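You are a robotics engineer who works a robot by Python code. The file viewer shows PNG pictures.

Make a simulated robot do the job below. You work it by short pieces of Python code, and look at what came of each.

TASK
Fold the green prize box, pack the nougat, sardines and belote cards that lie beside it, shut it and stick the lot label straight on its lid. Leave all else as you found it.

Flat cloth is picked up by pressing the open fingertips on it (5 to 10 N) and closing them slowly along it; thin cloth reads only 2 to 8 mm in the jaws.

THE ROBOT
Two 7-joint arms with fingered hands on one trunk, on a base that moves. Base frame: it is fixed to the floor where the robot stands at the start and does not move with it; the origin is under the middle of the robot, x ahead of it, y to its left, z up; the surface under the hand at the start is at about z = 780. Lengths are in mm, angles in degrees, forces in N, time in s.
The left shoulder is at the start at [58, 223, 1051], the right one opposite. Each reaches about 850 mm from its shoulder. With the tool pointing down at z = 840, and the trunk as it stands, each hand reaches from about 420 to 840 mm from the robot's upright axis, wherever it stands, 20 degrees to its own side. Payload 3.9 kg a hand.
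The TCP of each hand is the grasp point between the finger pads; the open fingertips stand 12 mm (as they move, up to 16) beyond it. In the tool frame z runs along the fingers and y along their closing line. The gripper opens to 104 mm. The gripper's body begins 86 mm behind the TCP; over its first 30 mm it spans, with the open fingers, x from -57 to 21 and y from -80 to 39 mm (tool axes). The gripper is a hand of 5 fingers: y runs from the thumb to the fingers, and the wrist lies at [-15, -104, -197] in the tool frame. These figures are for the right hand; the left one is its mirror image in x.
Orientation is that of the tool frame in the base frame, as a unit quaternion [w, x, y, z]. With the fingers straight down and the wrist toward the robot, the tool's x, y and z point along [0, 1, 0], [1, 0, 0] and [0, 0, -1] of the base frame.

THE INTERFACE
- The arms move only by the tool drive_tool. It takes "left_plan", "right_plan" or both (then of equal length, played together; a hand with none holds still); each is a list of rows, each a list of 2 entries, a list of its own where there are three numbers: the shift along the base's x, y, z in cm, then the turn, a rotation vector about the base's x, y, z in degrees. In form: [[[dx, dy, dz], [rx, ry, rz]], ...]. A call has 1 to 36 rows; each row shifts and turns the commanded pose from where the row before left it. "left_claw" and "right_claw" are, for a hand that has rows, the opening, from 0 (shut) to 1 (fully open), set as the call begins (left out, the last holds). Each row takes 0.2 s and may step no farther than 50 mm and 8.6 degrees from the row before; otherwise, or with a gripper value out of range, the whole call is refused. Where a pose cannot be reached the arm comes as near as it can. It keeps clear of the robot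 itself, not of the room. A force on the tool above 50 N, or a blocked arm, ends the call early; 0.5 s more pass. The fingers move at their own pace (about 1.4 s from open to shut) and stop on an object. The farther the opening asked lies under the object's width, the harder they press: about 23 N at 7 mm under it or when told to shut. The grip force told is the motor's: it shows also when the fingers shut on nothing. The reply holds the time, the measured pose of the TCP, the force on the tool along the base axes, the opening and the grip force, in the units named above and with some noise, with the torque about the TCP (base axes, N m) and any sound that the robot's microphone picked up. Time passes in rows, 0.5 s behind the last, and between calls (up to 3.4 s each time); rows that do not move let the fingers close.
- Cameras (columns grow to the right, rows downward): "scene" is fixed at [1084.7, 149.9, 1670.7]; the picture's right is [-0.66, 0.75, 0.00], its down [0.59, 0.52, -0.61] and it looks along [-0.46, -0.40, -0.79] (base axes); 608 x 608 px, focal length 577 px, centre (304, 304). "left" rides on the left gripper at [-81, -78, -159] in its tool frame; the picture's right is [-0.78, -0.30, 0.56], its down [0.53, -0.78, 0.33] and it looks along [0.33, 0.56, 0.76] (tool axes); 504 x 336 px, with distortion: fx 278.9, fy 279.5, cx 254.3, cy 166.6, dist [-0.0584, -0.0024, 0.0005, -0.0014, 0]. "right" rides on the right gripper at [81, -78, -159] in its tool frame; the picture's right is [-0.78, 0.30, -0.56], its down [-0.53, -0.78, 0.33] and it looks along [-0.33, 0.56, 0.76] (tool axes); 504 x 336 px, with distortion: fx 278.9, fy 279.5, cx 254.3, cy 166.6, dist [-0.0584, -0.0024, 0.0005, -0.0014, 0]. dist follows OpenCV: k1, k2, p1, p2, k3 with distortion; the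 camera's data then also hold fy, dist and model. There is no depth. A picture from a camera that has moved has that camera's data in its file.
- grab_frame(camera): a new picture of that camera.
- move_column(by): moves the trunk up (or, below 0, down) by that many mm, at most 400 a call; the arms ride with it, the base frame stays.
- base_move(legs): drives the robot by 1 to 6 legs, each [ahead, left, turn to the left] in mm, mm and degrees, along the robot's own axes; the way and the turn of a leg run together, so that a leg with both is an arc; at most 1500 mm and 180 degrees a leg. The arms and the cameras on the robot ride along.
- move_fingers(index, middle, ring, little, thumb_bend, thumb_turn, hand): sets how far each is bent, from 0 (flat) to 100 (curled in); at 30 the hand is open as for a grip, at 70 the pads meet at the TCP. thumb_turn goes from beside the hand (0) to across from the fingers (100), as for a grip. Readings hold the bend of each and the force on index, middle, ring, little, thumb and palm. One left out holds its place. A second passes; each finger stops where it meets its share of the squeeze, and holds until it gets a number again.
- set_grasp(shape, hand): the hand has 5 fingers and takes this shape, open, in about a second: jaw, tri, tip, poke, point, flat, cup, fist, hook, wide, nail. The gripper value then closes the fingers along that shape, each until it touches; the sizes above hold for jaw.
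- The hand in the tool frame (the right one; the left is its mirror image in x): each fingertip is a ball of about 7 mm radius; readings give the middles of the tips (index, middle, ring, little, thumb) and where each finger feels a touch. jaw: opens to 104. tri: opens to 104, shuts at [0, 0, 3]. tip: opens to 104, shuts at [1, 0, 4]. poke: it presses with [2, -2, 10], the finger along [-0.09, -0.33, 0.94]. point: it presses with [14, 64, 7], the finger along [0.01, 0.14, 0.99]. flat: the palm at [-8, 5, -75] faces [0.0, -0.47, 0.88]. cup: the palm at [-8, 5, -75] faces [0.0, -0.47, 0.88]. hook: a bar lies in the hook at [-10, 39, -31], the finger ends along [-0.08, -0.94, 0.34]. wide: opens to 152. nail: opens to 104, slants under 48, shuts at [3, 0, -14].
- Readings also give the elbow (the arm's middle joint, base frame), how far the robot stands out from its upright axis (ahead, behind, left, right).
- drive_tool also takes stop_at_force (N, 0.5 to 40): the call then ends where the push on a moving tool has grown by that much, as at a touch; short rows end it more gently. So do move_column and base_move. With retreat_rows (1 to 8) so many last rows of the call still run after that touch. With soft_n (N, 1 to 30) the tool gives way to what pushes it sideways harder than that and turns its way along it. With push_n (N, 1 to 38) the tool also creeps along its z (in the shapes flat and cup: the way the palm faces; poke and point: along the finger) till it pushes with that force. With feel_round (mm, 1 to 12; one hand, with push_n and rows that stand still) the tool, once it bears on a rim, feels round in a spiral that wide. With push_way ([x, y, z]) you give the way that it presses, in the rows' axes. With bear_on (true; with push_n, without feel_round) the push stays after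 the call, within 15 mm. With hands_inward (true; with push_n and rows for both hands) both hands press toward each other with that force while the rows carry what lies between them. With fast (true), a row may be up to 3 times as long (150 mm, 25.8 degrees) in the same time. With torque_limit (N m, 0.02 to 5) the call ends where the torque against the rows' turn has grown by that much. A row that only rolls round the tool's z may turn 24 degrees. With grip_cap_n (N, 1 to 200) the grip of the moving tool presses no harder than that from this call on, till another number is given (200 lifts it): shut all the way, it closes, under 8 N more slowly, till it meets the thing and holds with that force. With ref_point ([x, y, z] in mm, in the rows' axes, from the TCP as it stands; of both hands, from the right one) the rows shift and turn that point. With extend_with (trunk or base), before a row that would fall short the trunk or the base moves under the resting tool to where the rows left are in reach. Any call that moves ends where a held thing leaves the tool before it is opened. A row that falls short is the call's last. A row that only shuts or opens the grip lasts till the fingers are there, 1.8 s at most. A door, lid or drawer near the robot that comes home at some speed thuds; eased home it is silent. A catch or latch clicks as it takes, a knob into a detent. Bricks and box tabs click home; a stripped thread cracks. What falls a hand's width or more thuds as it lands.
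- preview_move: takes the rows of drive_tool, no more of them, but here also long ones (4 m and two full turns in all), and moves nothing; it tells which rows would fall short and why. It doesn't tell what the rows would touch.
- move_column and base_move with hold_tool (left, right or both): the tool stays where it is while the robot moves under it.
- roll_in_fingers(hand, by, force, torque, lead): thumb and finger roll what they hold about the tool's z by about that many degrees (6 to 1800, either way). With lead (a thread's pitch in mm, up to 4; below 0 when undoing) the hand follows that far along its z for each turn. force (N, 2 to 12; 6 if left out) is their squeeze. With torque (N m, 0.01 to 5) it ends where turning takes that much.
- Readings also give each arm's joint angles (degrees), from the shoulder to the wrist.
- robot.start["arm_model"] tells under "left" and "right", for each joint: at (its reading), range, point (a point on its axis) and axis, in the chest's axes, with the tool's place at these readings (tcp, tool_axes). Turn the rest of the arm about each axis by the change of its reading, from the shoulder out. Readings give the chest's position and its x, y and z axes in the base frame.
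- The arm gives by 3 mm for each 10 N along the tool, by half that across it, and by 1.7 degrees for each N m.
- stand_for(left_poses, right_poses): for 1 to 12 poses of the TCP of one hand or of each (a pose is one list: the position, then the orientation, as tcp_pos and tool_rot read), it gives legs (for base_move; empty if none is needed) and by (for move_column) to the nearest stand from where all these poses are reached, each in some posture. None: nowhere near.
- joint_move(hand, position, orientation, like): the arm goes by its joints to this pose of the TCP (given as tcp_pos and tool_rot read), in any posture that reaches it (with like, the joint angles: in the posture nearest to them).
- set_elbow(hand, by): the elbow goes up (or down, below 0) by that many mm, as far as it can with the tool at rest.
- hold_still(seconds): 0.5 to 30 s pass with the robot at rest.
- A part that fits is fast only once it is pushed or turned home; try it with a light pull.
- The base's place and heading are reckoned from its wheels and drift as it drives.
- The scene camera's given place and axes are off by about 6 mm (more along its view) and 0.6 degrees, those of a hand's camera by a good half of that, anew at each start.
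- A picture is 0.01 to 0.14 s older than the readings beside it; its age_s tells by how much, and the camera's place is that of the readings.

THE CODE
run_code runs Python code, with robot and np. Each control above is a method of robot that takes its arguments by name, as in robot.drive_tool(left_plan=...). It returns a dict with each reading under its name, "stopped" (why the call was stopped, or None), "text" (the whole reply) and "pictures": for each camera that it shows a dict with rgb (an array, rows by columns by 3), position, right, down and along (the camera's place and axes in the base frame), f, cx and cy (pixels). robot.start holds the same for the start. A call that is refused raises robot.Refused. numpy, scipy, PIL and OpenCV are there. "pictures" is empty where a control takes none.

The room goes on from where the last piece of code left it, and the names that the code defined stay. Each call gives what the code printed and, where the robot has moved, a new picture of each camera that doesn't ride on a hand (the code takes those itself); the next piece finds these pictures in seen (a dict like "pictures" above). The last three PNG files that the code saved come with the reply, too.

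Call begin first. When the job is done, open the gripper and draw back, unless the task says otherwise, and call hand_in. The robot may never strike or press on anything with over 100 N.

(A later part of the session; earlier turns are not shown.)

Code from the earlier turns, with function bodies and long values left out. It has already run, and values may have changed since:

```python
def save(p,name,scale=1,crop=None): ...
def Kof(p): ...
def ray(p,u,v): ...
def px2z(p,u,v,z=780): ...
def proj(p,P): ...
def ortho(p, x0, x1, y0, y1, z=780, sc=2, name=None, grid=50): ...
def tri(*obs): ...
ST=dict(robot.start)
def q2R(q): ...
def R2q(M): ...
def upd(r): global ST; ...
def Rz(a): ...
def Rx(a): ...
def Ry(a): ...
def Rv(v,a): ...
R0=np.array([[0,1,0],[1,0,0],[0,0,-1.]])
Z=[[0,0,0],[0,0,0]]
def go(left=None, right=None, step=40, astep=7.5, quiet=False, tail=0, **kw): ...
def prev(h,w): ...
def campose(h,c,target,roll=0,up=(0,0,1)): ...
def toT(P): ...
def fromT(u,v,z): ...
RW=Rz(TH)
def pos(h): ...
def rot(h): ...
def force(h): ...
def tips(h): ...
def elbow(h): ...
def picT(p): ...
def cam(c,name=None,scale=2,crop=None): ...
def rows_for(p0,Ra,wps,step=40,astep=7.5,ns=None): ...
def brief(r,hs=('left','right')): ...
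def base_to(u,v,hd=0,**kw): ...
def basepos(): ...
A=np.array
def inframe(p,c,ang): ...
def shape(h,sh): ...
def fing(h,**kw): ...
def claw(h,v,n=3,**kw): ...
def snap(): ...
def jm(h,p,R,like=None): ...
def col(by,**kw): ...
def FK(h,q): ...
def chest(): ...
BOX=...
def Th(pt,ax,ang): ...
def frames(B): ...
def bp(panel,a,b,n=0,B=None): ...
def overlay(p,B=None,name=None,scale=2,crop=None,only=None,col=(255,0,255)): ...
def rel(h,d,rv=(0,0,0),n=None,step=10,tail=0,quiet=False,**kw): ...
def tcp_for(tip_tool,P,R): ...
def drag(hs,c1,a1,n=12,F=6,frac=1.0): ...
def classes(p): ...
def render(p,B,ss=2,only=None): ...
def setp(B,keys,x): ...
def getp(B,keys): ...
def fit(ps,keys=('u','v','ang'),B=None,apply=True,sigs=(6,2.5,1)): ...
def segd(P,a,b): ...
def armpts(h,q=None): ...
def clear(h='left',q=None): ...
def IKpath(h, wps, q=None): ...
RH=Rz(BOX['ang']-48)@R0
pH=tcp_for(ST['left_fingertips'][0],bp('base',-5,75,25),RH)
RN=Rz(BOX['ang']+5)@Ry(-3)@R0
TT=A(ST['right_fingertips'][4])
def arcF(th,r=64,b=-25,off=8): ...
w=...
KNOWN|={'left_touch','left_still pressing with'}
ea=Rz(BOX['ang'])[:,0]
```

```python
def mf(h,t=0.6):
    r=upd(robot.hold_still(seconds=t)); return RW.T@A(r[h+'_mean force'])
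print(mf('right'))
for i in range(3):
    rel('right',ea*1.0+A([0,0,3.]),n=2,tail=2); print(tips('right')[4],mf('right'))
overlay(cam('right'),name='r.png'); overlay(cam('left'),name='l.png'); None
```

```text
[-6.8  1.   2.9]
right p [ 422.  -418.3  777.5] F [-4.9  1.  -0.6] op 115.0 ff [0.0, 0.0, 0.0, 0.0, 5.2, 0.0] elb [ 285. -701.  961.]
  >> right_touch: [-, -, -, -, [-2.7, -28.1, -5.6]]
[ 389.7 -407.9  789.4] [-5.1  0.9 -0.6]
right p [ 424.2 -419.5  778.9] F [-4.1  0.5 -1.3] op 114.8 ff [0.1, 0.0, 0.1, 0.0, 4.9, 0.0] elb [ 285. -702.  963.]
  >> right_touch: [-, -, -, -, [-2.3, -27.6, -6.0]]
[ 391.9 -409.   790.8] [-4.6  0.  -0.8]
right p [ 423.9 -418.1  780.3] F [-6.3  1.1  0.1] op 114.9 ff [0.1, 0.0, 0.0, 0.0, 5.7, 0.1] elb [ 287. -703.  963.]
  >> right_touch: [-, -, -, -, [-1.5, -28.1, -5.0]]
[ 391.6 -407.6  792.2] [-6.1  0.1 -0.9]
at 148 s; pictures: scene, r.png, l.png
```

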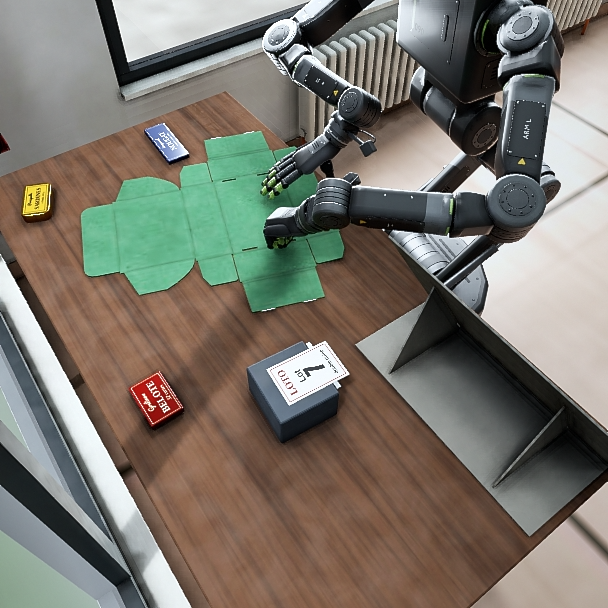

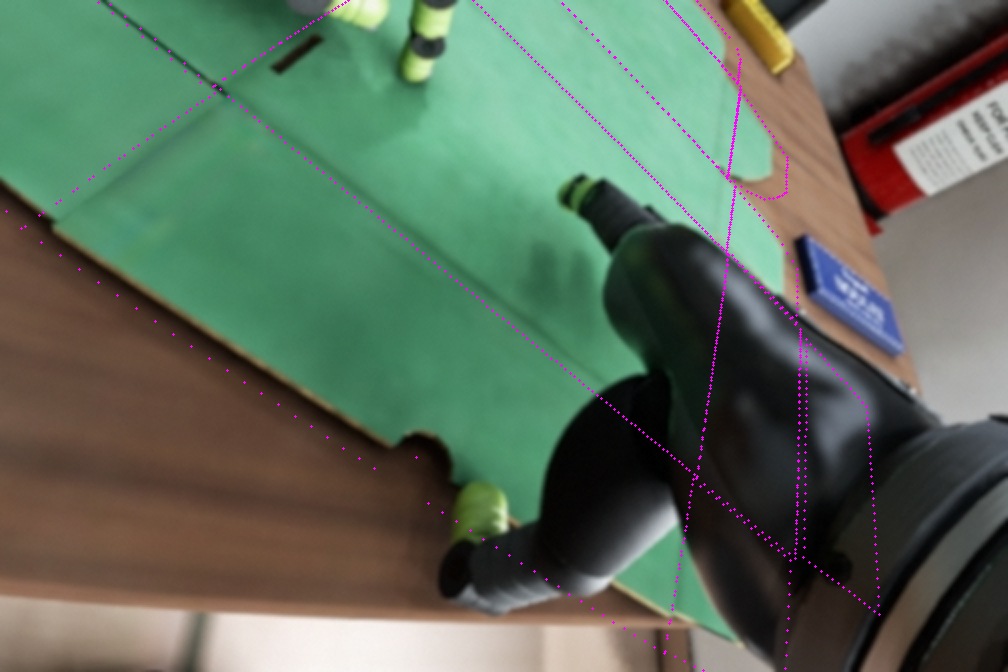

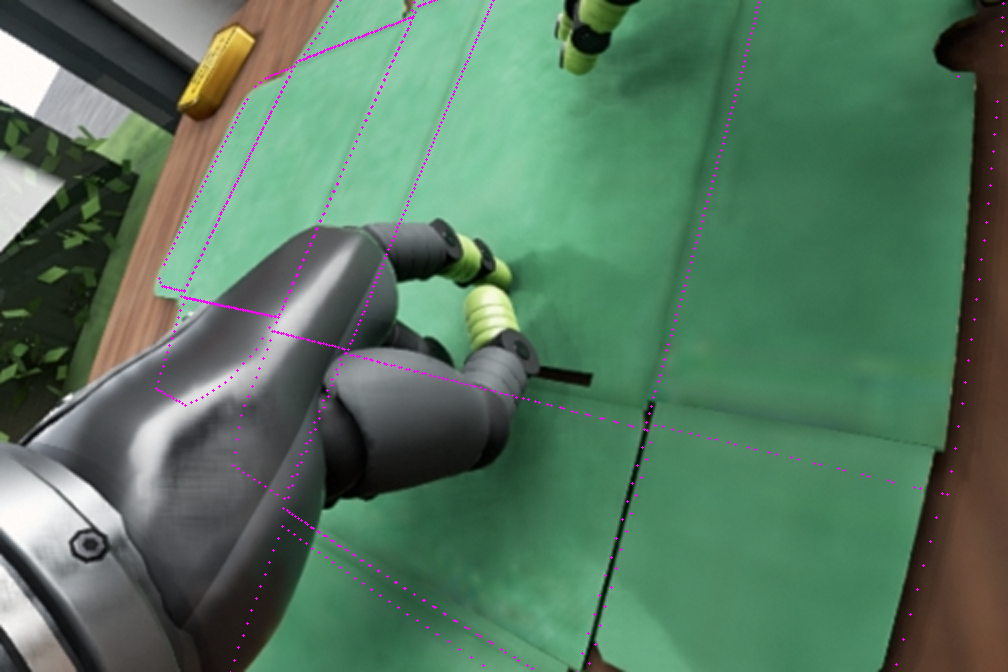

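```python
def plan(h,ds,rvs=None,tail=2,quiet=False,**kw):
    rows=[[(RW@A(d,float)/10).tolist(),(RW@A(rvs[i] if rvs is not None else [0,0,0],float)).tolist()] for i,d in enumerate(ds)]+[Z]*tail
    for k in ('ref_point','push_way'):
        if k in kw: kw[k]=(RW@A(kw[k],float)).tolist()
    r=upd(robot.drive_tool(**{h+'_plan':rows},**kw))
    if not quiet or r['stopped']: brief(r,[h])
    return r
ez=A([0,0,1.]); ea=Rz(-19.5)[:,0]
def arcd(r,t0,t1,e,n=4):
    t=np.radians(np.linspace(t0,t1,n+1)); P=np.outer(-r*np.cos(t),e)+np.outer(r*np.sin(t),ez); return np.diff(P,axis=0)
for t0_,t1_ in ((4,15),(15,30),(30,45)):
    plan('right',arcd(76,t0_,t1_,ea)); print(t1_,tips('right')[4],mf('right'))
rp=cam('right','r.png'); lp=cam('left','l.png')
```

```text
right p [ 429.  -418.7  798.2] F [ 0.3 -0.3 -0.4] op 110.8 ff [0.0, 0.1, 0.1, 0.0, 0.0, 0.0] elb [ 290. -704.  967.]
15 [ 401.  -409.2  811.6] [-0.3  0.2 -0.1]
right p [ 435.7 -421.4  817.2] F [-0.4 -0.7 -0.7] op 110.8 ff [0.0, 0.0, 0.0, 0.0, 0.0, 0.1] elb [ 296. -703.  978.]
30 [ 407.7 -411.9  830.6] [-0.3  0.1 -0. ]
right p [ 446.8 -423.6  831.5] F [-0.4  0.5 -0.5] op 110.8 ff [0.0, 0.0, 0.0, 0.0, 0.1, 0.1] elb [ 299. -705.  985.]
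45 [ 418.8 -414.1  844.9] [ 0.2 -0.4 -0.1]
at 155 s; pictures: scene, r.png, l.png
```

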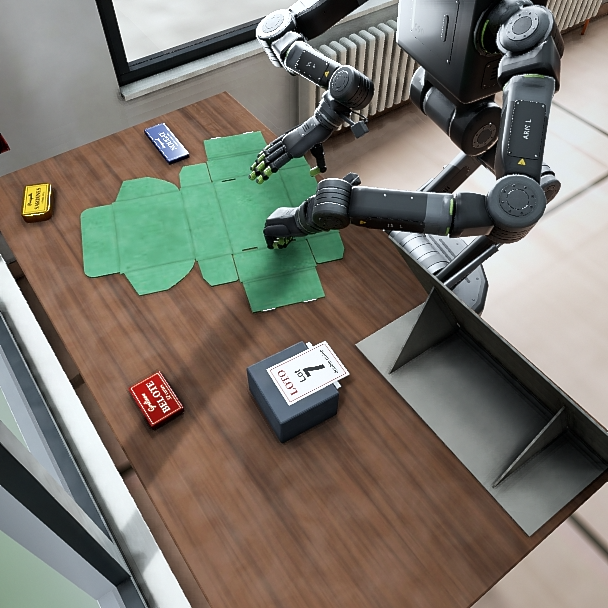

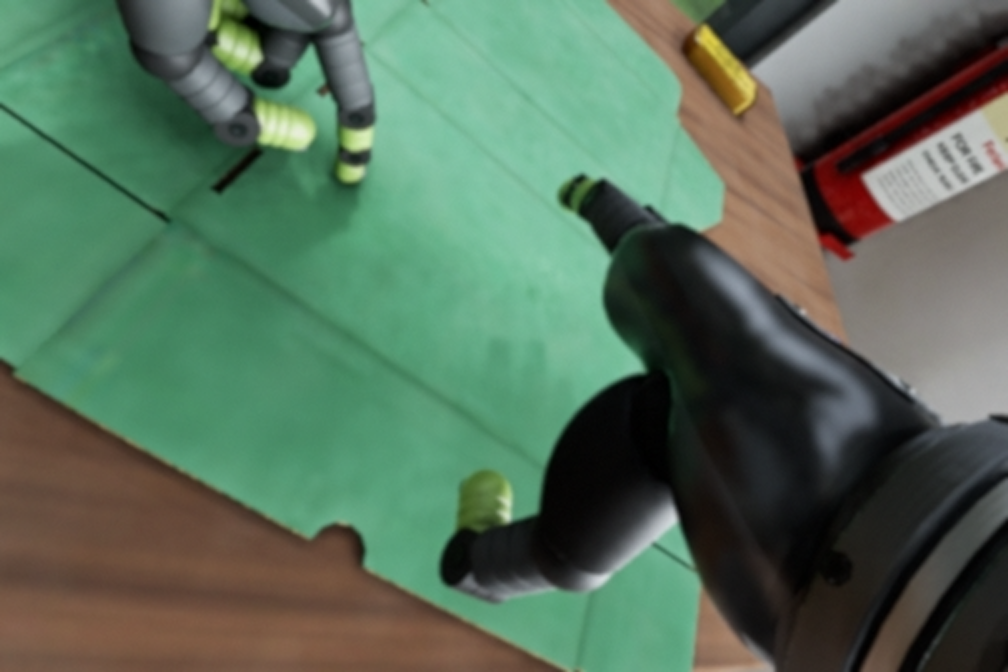

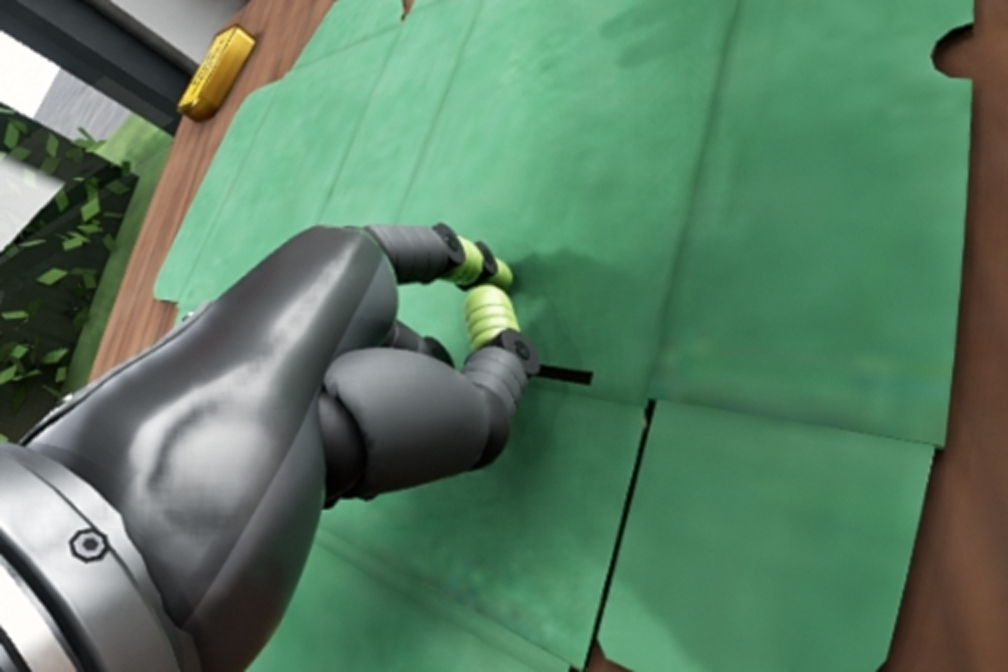

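```python
go(left=(pos('left')+A([0,0,70]),None),right=(pos('right')+A([0,-60,50]),None),quiet=True)
go(left=(A([500,-250,930.]),Rz(-30)@R0),right=(A([460,-620,930.]),Rz(0)@R0))
shape('left','poke'); shape('right','poke')
lp=cam('left'); rp=cam('right'); sp=cam('scene'); BOX['ang']=-19.5; fit([sp],apply=False); fit([lp,rp]); fit([lp,rp],keys=('front',),apply=False)
overlay(lp,name='l.png'); overlay(rp,name='r.png')
print(ST['left_fingertips'],ST['right_fingertips'],bp('base',87,201),bp('base',87,-201))
```

```text
off target left [-3.2  1.7 -6.8] 0
left p [ 501.2 -250.9  929.6] F [ 0.6  0.8 -0.4] op 95.9 ff [0.1, 0.0, 0.0, 0.0, 0.0, 0.0] elb [ 271.   72. 1068.]
right p [ 460.  -620.2  928.9] F [-0.2 -0.1  0. ] op 110.8 ff [0.0, 0.0, 0.0, 0.0, 0.1, 0.0] elb [ 205. -892. 1057.]
fit {'u': 551.8, 'v': -446.8, 'ang': -19.5}
fit {'u': 555.1, 'v': -440.2, 'ang': -19.4}
fit {'front': -0.1}
[[-3.0, -0.1, 2.6], [9.2, -4.4, -47.3], [24.7, -6.8, -54.5], [37.0, -9.1, -61.0], [-5.6, -2.7, -40.7]] [[2.6, 3.7, 4.1], [-9.1, -2.8, -42.2], [-25.2, -6.8, -49.6], [-37.9, -7.7, -55.0], [9.7, 0.0, -39.3]] [ 704.  -279.5  781. ] [ 570.3 -658.7  781. ]
at 161 s; pictures: scene, l.png, r.png
```

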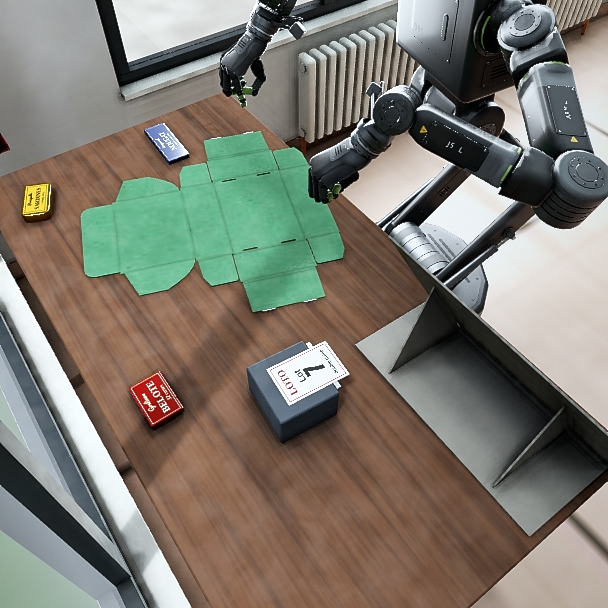

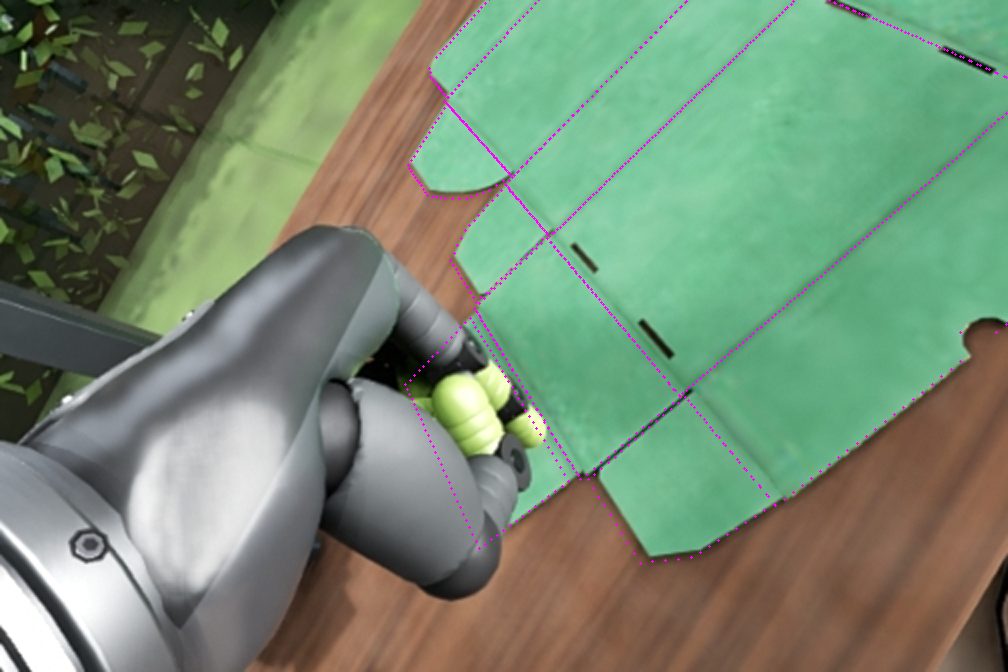

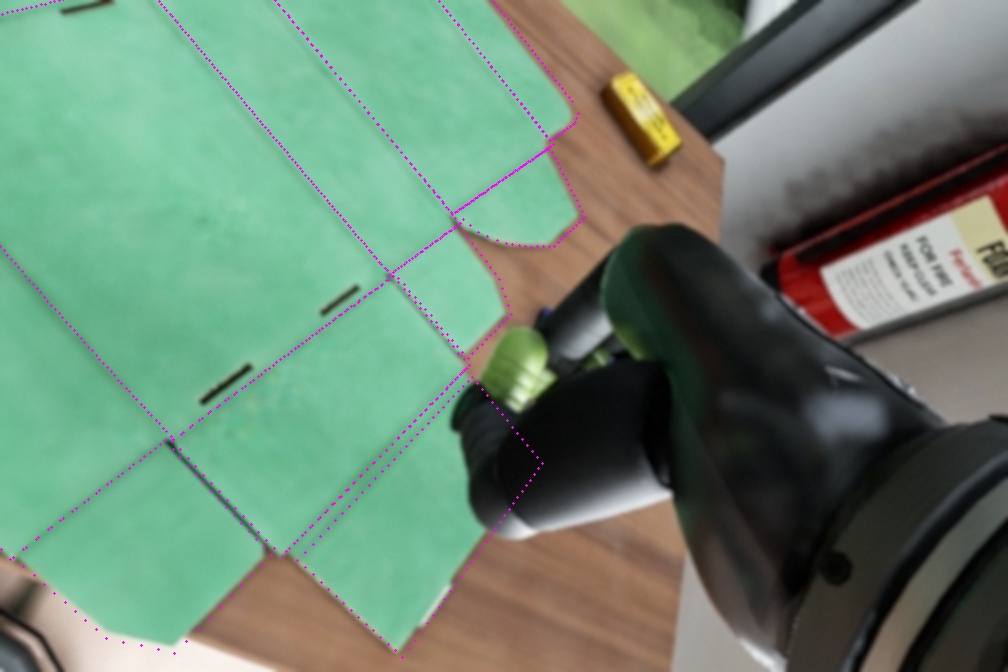

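```python
RL=Rz(-20)@R0; RR=Rz(-5)@R0
pl=tcp_for(ST['left_fingertips'][0],bp('base',94,207,25),RL); pr=tcp_for(ST['right_fingertips'][0],bp('base',94,-207,25),RR)
IKpath('left',[(pl,RL)]); prev('left',(pl,RL))
go(left=[(pl+A([0,0,50]),RL),(pl,RL)],right=[(pr+A([0,0,50]),RR),(pr,RR)],step=30,tail=1)
for h in ('left','right'):
    rel(h,[0,0,-28],step=3,stop_at_force=2.5,quiet=True); print(h,tips(h)[0])
print(clear())
overlay(cam('left'),name='l.png'); overlay(cam('right'),name='r.png'); None
```

```text
left q [ 64.  35. -59.  68.  52. -56.  19.] err 0 elbow [ 365.  -62. 1006.] board 115
every row is in reach
left fingertips at the last pose, as now bent (base frame): [[629.0, -433.0, 804.0], [632.0, -421.0, 854.0], [639.0, -406.0, 862.0], [643.0, -395.0, 868.0], [625.0, -434.0, 848.0]]
left p [ 712.8 -272.5  807.3] F [-0.6  0.3 -0.6] op 0.1 ff [0.0, 0.0, 0.0, 0.1, 0.0, 0.0] elb [ 363.  -61. 1011.]
right p [ 572.3 -669.4  809.6] F [-0.3 -0.1  0.1] op 0.0 ff [0.0, 0.1, 0.0, 0.1, 0.1, 0.0] elb [ 223. -860. 1016.]
left [ 711.8 -275.6  786.6]
right [ 572.2 -667.5  788.5]
113
at 169 s; pictures: scene, l.png, r.png
```

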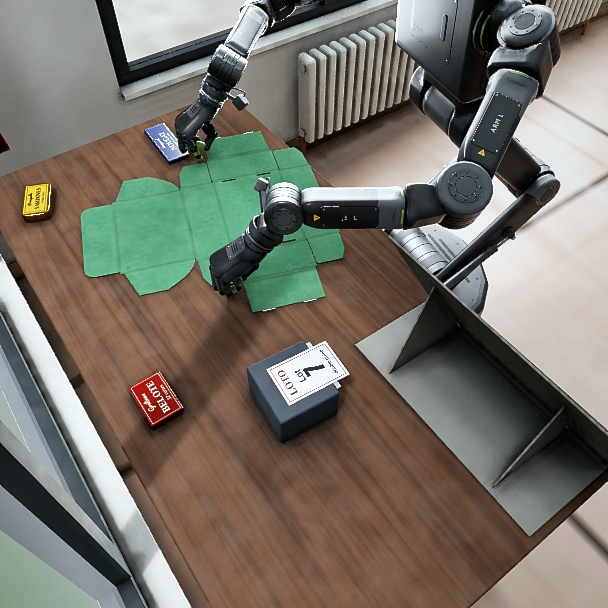

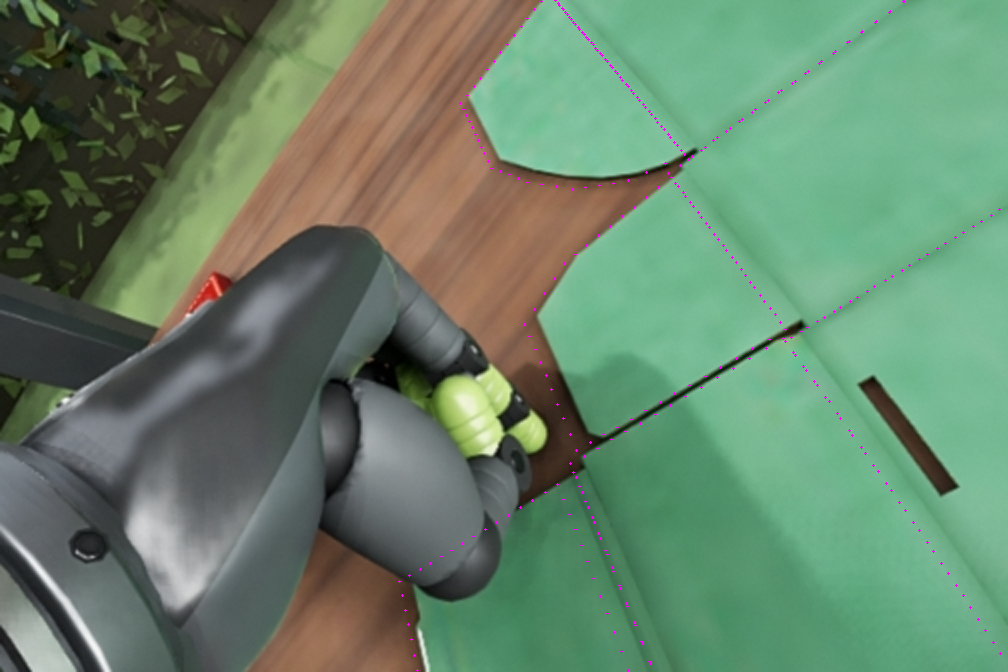

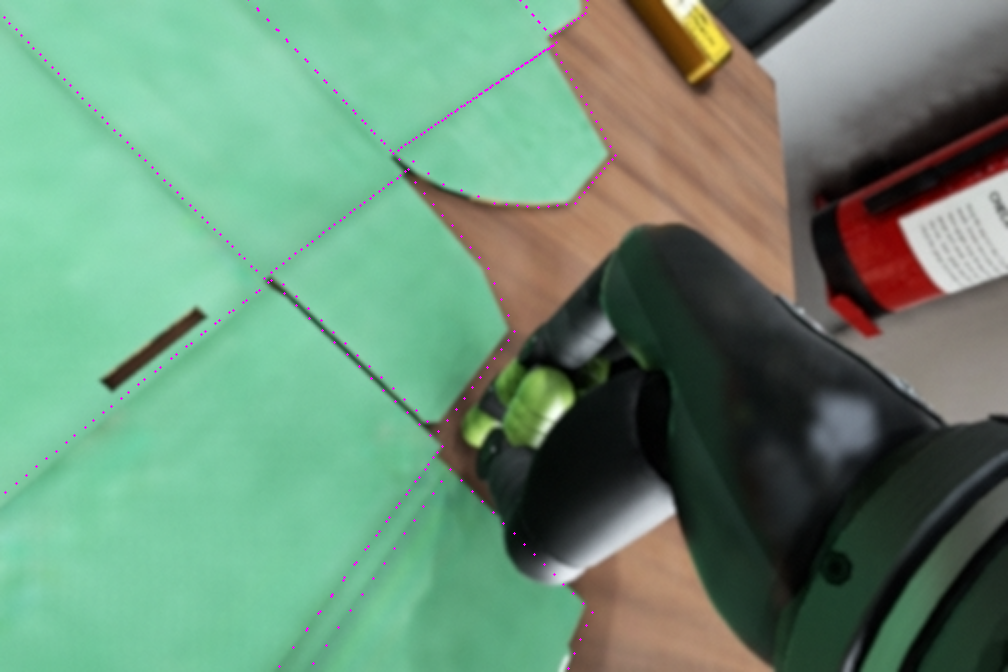

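```python
def drag2(bpts,c1,a1,n=10,F=3,frac=1.0,turn=1.0):
    c0=A(BOX['c']+[0.]); a0=BOX['ang']; c1=c0+(A(list(c1)+[0.])-c0)*frac; a1=a0+(a1-a0)*frac
    P={}
    for h,(a,b) in bpts.items():
        Ra=rot(h); tt=A(ST[h+'_fingertips'][0]); z=tips(h)[0][2]; w=[]
        for i in range(0,n+1):
            t=i/n; M=Rz((a1-a0)*t*turn)@Ra; q=c0+(c1-c0)*t+Rz(a0+(a1-a0)*t)@A([a,b,z]); w.append((tcp_for(tt,q,M),M))
        P[h+'_plan']=[Z]*2+rows_for(pos(h),Ra,w,ns=[2]+[1]*n)[0]+[Z]
    r=upd(robot.drive_tool(**P,push_n=F,push_way=[0,0,-1])); brief(r,list(bpts))
    BOX.update(c=c1[:2].tolist(),ang=a1); return r
drag2({'left':(85,200),'right':(85,-202)},(450,-430),0,n=10,frac=0.4,turn=0.5)
sp=cam('scene'); fit([sp],apply=False)
overlay(cam('left'),name='l.png'); overlay(cam('right'),name='r.png'); None
```

```text
left p [ 639.5 -254.   789.8] F [ 2.  -1.   2.6] op 0.1 ff [2.5, 0.0, 0.1, 0.0, 0.0, 0.0] elb [318.  -6. 994.]
right p [ 555.5 -653.8  790.5] F [-1.3 -0.5  3.8] op 0.0 ff [3.1, 0.0, 0.1, 0.1, 0.1, 0.1] elb [ 219. -859. 1007.]
  >> right_touch: [[4.1, 1.3, 9.2], -, -, -, -]
fit {'u': 516.9, 'v': -445.8, 'ang': -12.5}
at 172 s; pictures: scene, l.png, r.png
```

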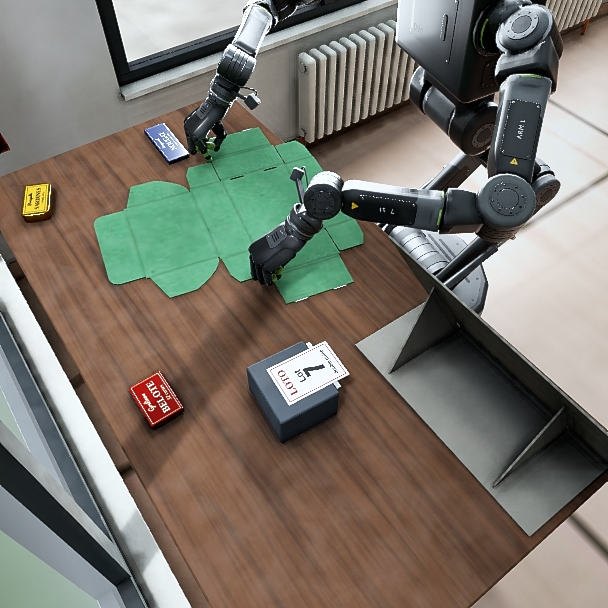

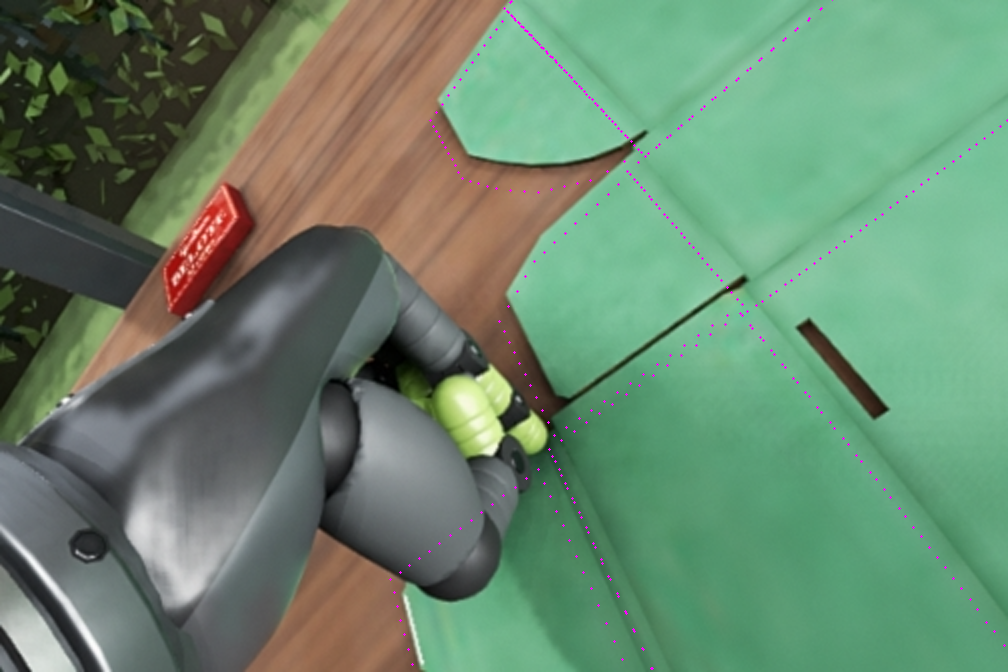

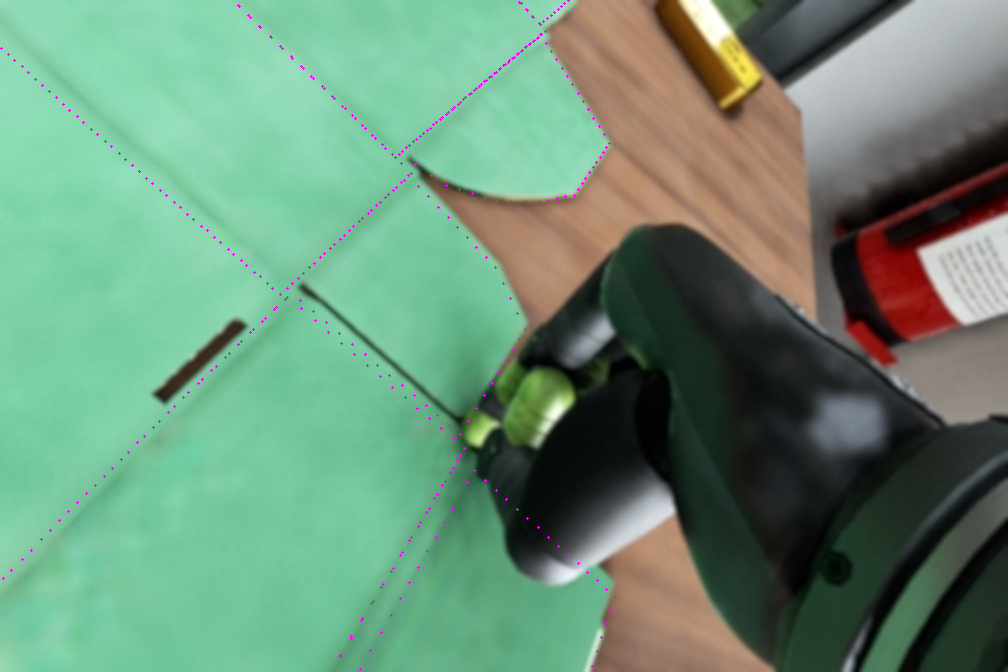

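```python
drag2({'left':(85,200),'right':(85,-202)},(452,-435),1.0,n=14,turn=0.5)
sp=cam('scene'); fit([sp],apply=False)
overlay(cam('left'),name='l.png'); overlay(cam('right'),name='r.png'); print(tips('left')[0],tips('right')[0],ST['stands out'])
```

```text
left p [ 534.8 -232.2  791.4] F [0.3 0.9 1.9] op 0.1 ff [1.4, 0.0, 0.1, 0.0, 0.1, 0.0] elb [ 266.   50. 1003.]
right p [ 542.8 -635.   788.9] F [-1.5 -1.3  1.9] op 0.0 ff [2.8, 0.0, 0.0, 0.0, 0.0, 0.0] elb [ 215. -859. 1004.]
  >> right_touch: [[4.1, -5.5, 6.0], -, -, -, -]
fit {'u': 457.5, 'v': -441.3, 'ang': -0.9}
[ 532.6 -234.5  788.9] [ 537.1 -632.3  788.1] [594.0, 391.0, 571.0, 487.0]
at 176 s; pictures: scene, l.png, r.png
```

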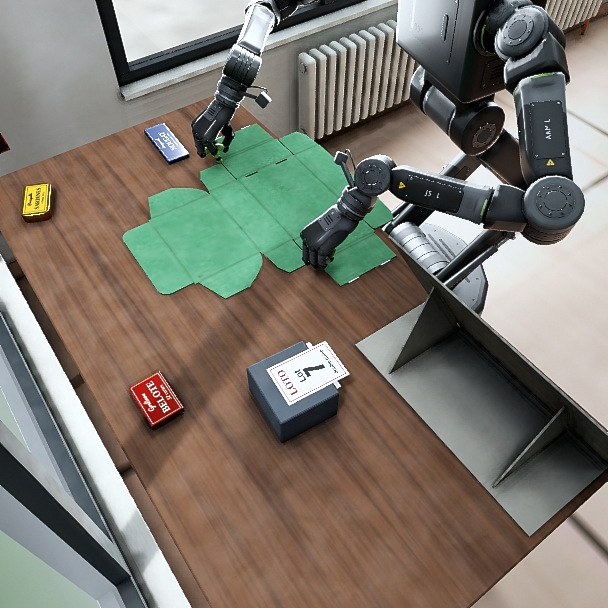

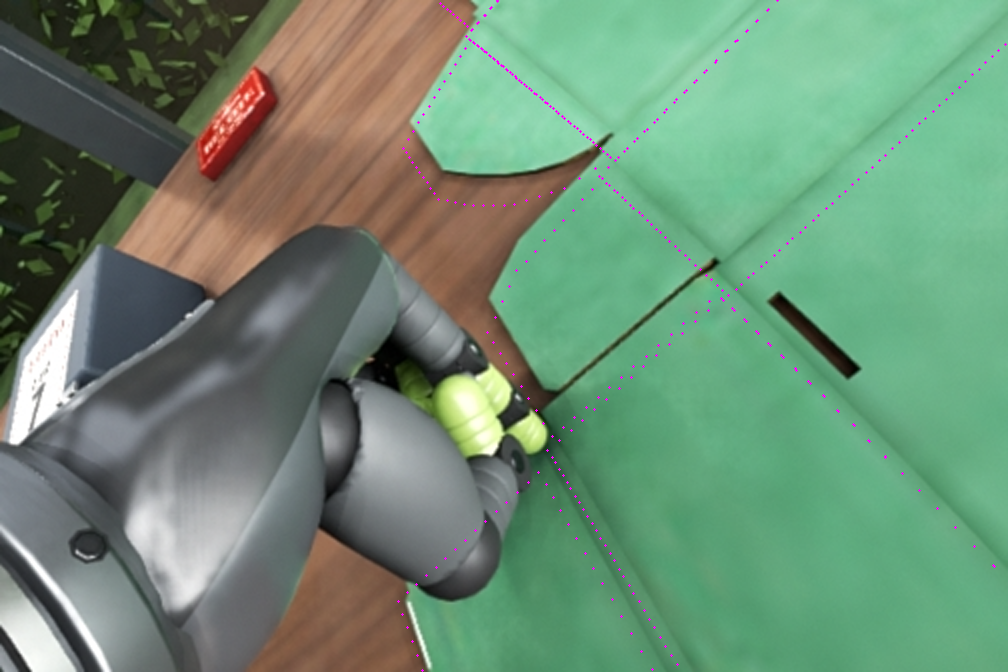

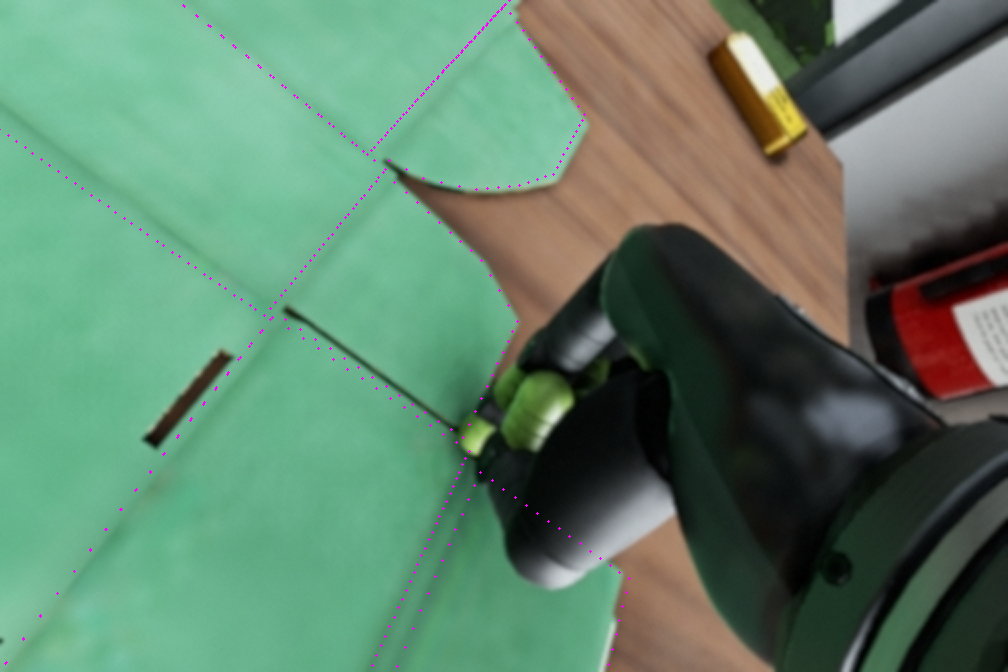

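```python
go(left=(pos('left')+A([0,-30,130]),Rz(-30)@R0),right=(pos('right')+A([0,0,130]),R0),quiet=True)
base_to(-110,-435,0)
def thumbhook(h):
    shape(h,'nail'); claw(h,0.40,6)
    for i in range(6):
        fing(h,index=0,middle=0,ring=0,little=0)
        if max(ST[h+'_bend'][:4])<3: break
    print(h,ST[h+'_bend'],ST[h+'_fingertips'])
thumbhook('right'); shape('left','point')
go(left=(A([440,-250,900.]),Rz(-35)@R0),right=(A([400,-600,900.]),R0))
BOX.update(c=[460,-437],ang=-0.9)
lp=cam('left'); rp=cam('right'); sp=cam('scene'); fit([sp],apply=False); fit([lp],apply=False); fit([rp],apply=False); fit([lp,rp])
overlay(lp,name='l.png'); overlay(rp,name='r.png'); None
```

```text
left p [ 374.4 -207.   920.2] F [ 0.7 -0.2  0.5] op 0.1 ff [0.0, 0.1, 0.0, 0.1, 0.0, 0.0] elb [  84.   60. 1046.]
right p [ 443.8 -575.   918. ] F [-0.1 -0.2 -0.1] op 0.0 ff [0.2, 0.0, 0.0, 0.0, 0.0, 0.0] elb [ 181. -855. 1061.]
(array([-103.8, -436.8]), -0.3)
right [0.0, 1.0, 1.0, 0.0, 39.0, 100.0] [[11.6, 95.9, -25.1], [-11.7, 106.4, -18.7], [-31.7, 97.4, -24.3], [-53.1, 75.5, -37.1], [1.1, -29.4, -14.1]]
left p [ 438.4 -250.5  899.9] F [-0.  -0.3  0.6] op 0.1 ff [0.0, 0.0, 0.0, 0.0, 0.1, 0.0] elb [ 138.   13. 1024.]
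right p [ 399.5 -599.7  900.8] F [ 0.  -0.5  0.2] op 111.2 ff [0.0, 0.0, 0.1, 0.0, 0.1, 0.0] elb [ 152. -877. 1050.]
fit {'u': 457.4, 'v': -441.0, 'ang': -0.8}
fit {'u': 459.9, 'v': -440.4, 'ang': -0.7}
fit {'u': 458.2, 'v': -433.1, 'ang': -0.3}
fit {'u': 460.0, 'v': -438.2, 'ang': -0.4}
at 193 s; pictures: scene, l.png, r.png
```

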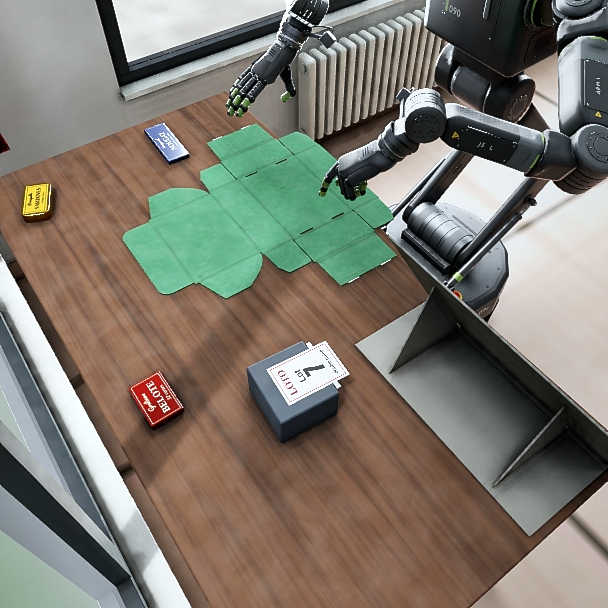

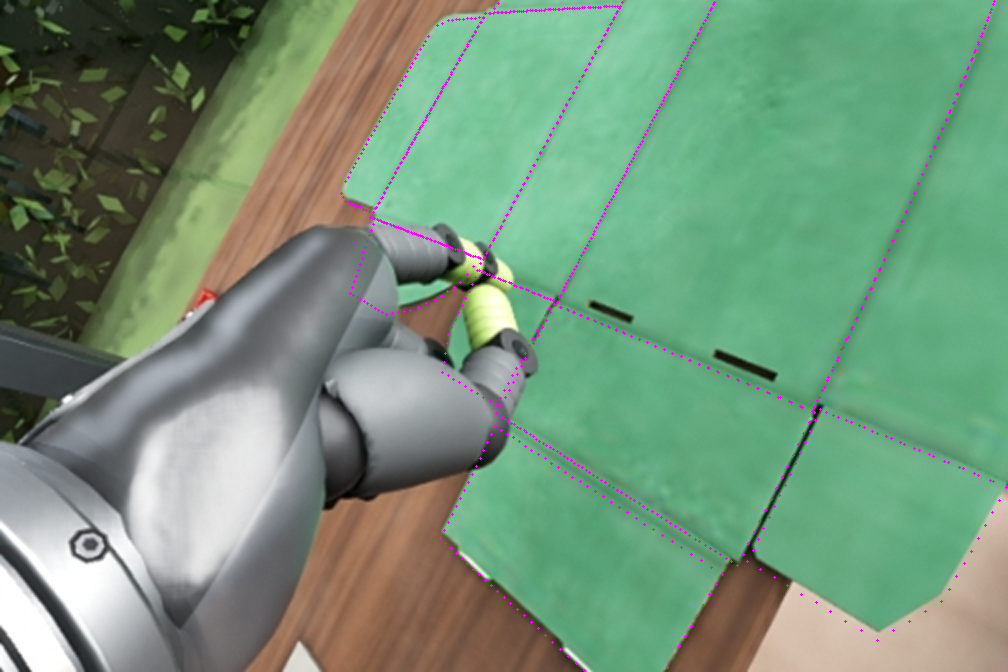

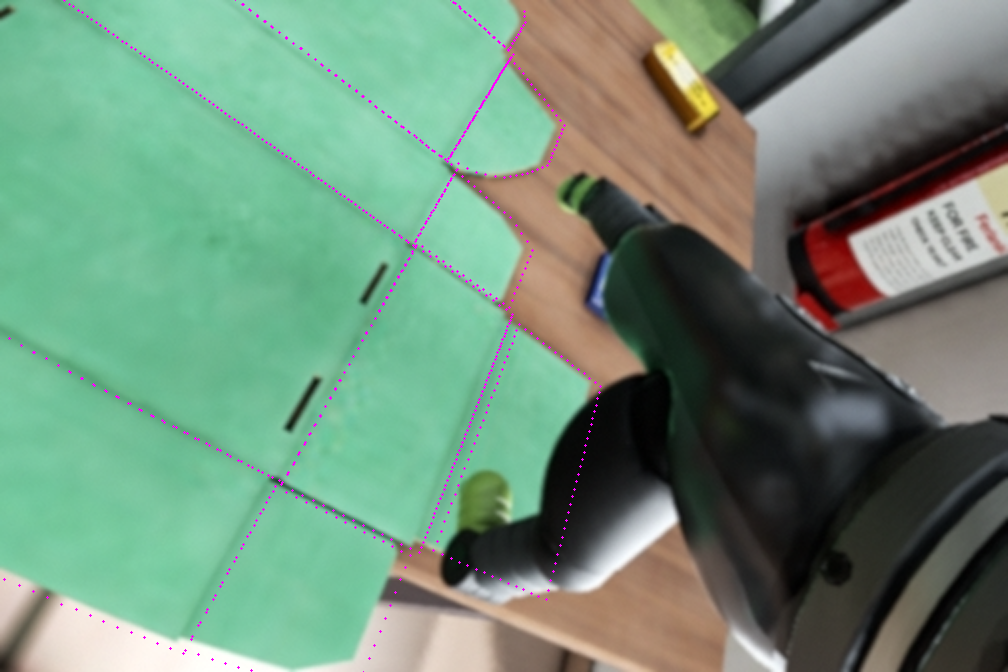

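```python
BOX.update(c=[459.5,-437],ang=-0.5)
def hold(h,P,R,F=12,via=None,tipi=0):
    tt=A(ST[h+'_fingertips'][tipi]); P=A(P,float)
    w=([] if via is None else via)+[(tcp_for(tt,P+A([0,0,22]),R),R)]
    go(**{h:w},step=25,quiet=True)
    rel(h,[0,0,-30],step=3,stop_at_force=2.5,quiet=True)
    rel(h,[0,0,0],n=5,push_n=F,push_way=[0,0,-1],bear_on=True); print('hold tip',tips(h)[tipi],'board',clear())
hold('left',bp('base',0,75),Rz(-60)@R0)
RN=Rz(5)@Ry(-15)@R0
TT=A(ST['right_fingertips'][4])
w=[(tcp_for(TT,bp('base',-180,-30,70),RN),RN),(tcp_for(TT,bp('base',-180,-30,-13),RN),RN),(tcp_for(TT,bp('base',-142,-30,-13),RN),RN)]
IKpath('right',w); prev('right',w)
go(right=w,step=20); print(tips('right'))
overlay(cam('right'),name='r.png'); None
```

```text
left p [ 443.2 -302.3  786.9] F [-2.   4.  12.6] op 95.8 ff [12.3, 0.0, 0.1, 0.0, 0.1, 0.0] elb [149. -34. 978.]
hold tip [ 462.3 -363.7  788.3] board 200
right q [ 60.  27. -85. 127.   7. -96.  84.] err 0 elbow [ 176. -793.  973.] board 445
right q [ 54.  28. -92. 118.  -3. -86.  88.] err 0 elbow [ 153. -794.  943.] board 441
right q [ 56.  27. -90. 113.   0. -81.  87.] err 0 elbow [ 162. -792.  953.] board 436
every row is in reach
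right fingertips at the last pose, as now bent (base frame): [[321.0, -533.0, 810.0], [329.0, -557.0, 807.0], [316.0, -578.0, 810.0], [290.0, -594.0, 817.0], [203.0, -527.0, 767.0]]
right p [ 348.9 -465.   763.7] F [-2.7  0.4  0.1] op 112.7 ff [0.0, 0.0, 0.0, 0.0, 2.4, 0.0] elb [ 160. -794.  951.]
  >> right_touch: [-, -, -, -, [-4.5, -40.8, -31.1]]
[[ 433.4 -446.1  813.4]
 [ 447.2 -468.3  810. ]
 [ 438.8 -489.1  812.9]
 [ 416.2 -512.5  819.5]
 [ 317.2 -467.   769.4]]
at 202 s; pictures: scene, r.png
```

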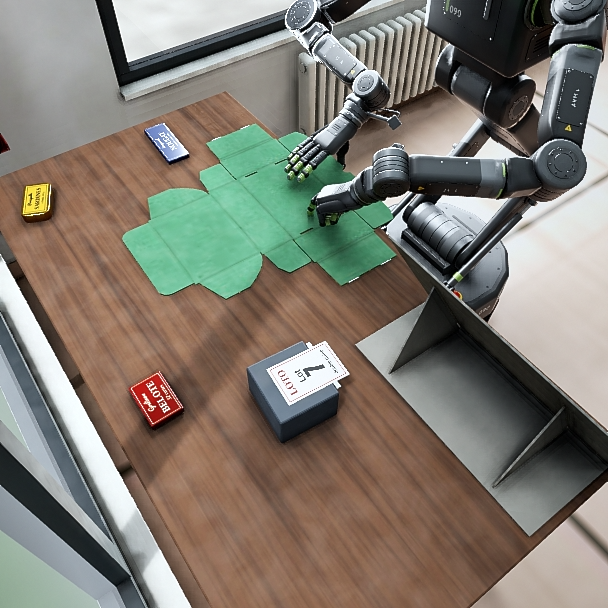

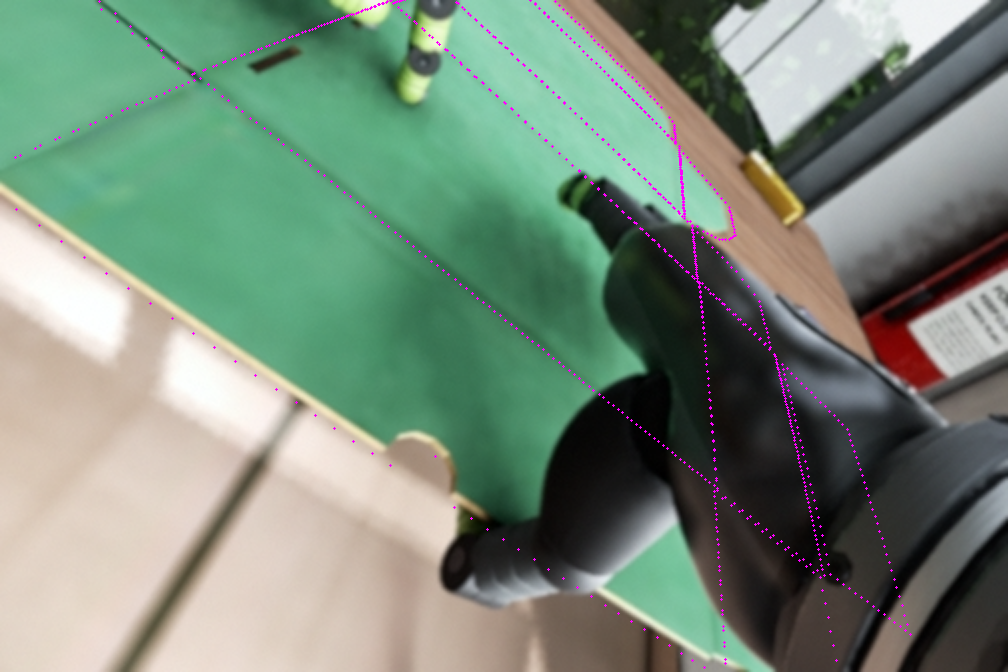

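```python
def arcF(th,r=66,b=-30,off=8):
    B=dict(BOX,front=th); return bp('front',-79-r,b,-off,B)
def tipmove(h,pts,R,ti=4,tt=None,step=12,**kw):
    tt=A(ST[h+'_fingertips'][ti]) if tt is None else tt
    Rs=R if isinstance(R,list) else [R]*len(pts)
    return go(**{h:[(tcp_for(tt,p,M),M) for p,M in zip(pts,Rs)]},step=step,quiet=True,**kw)
RN2=Rz(5)@Ry(-8)@R0
for ths in ([0,5,10],[20,30],[40,50,60],[70,80],[90,100]):
    tipmove('right',[arcF(t,r=68 if t<50 else 64) for t in ths],RN if ths[-1]<70 else RN2,tt=TT,tail=1)
    print(ths[-1],tips('right')[4],mf('right'),ST.get('right_touch'),force('left'))
BOX['front']=100
overlay(cam('right'),name='r.png'); overlay(cam('left'),name='l.png'); None
```

```text
10 [ 313.  -465.3  782.6] [ 0.2 -0.2 -2.3] [None, None, None, None, [1.5, -28.3, -21.0]] [-2.3  3.1 11.5]
30 [ 317.3 -465.7  805.6] [-0.2 -0.8 -5.2] [None, None, None, None, [0.3, -27.6, -18.2]] [-0.6  2.  11.6]
60 [ 338.3 -469.1  829.3] [-2.7 -1.7 -3.7] [None, None, None, None, [0.2, -27.0, -15.6]] [ 2.6 -0.8 11.3]
80 [ 356.7 -465.5  841.2] [-2.5 -0.6 -2.6] [None, None, None, None, [0.2, -27.1, -14.8]] [ 2.8  0.2 10.6]
100 [ 380.7 -465.9  846.2] [-3.8 -0.5 -1.1] [None, None, None, None, [-0.7, -25.9, -9.6]] [ 2.9 -0.4 11.4]
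at 211 s; pictures: scene, r.png, l.png
```

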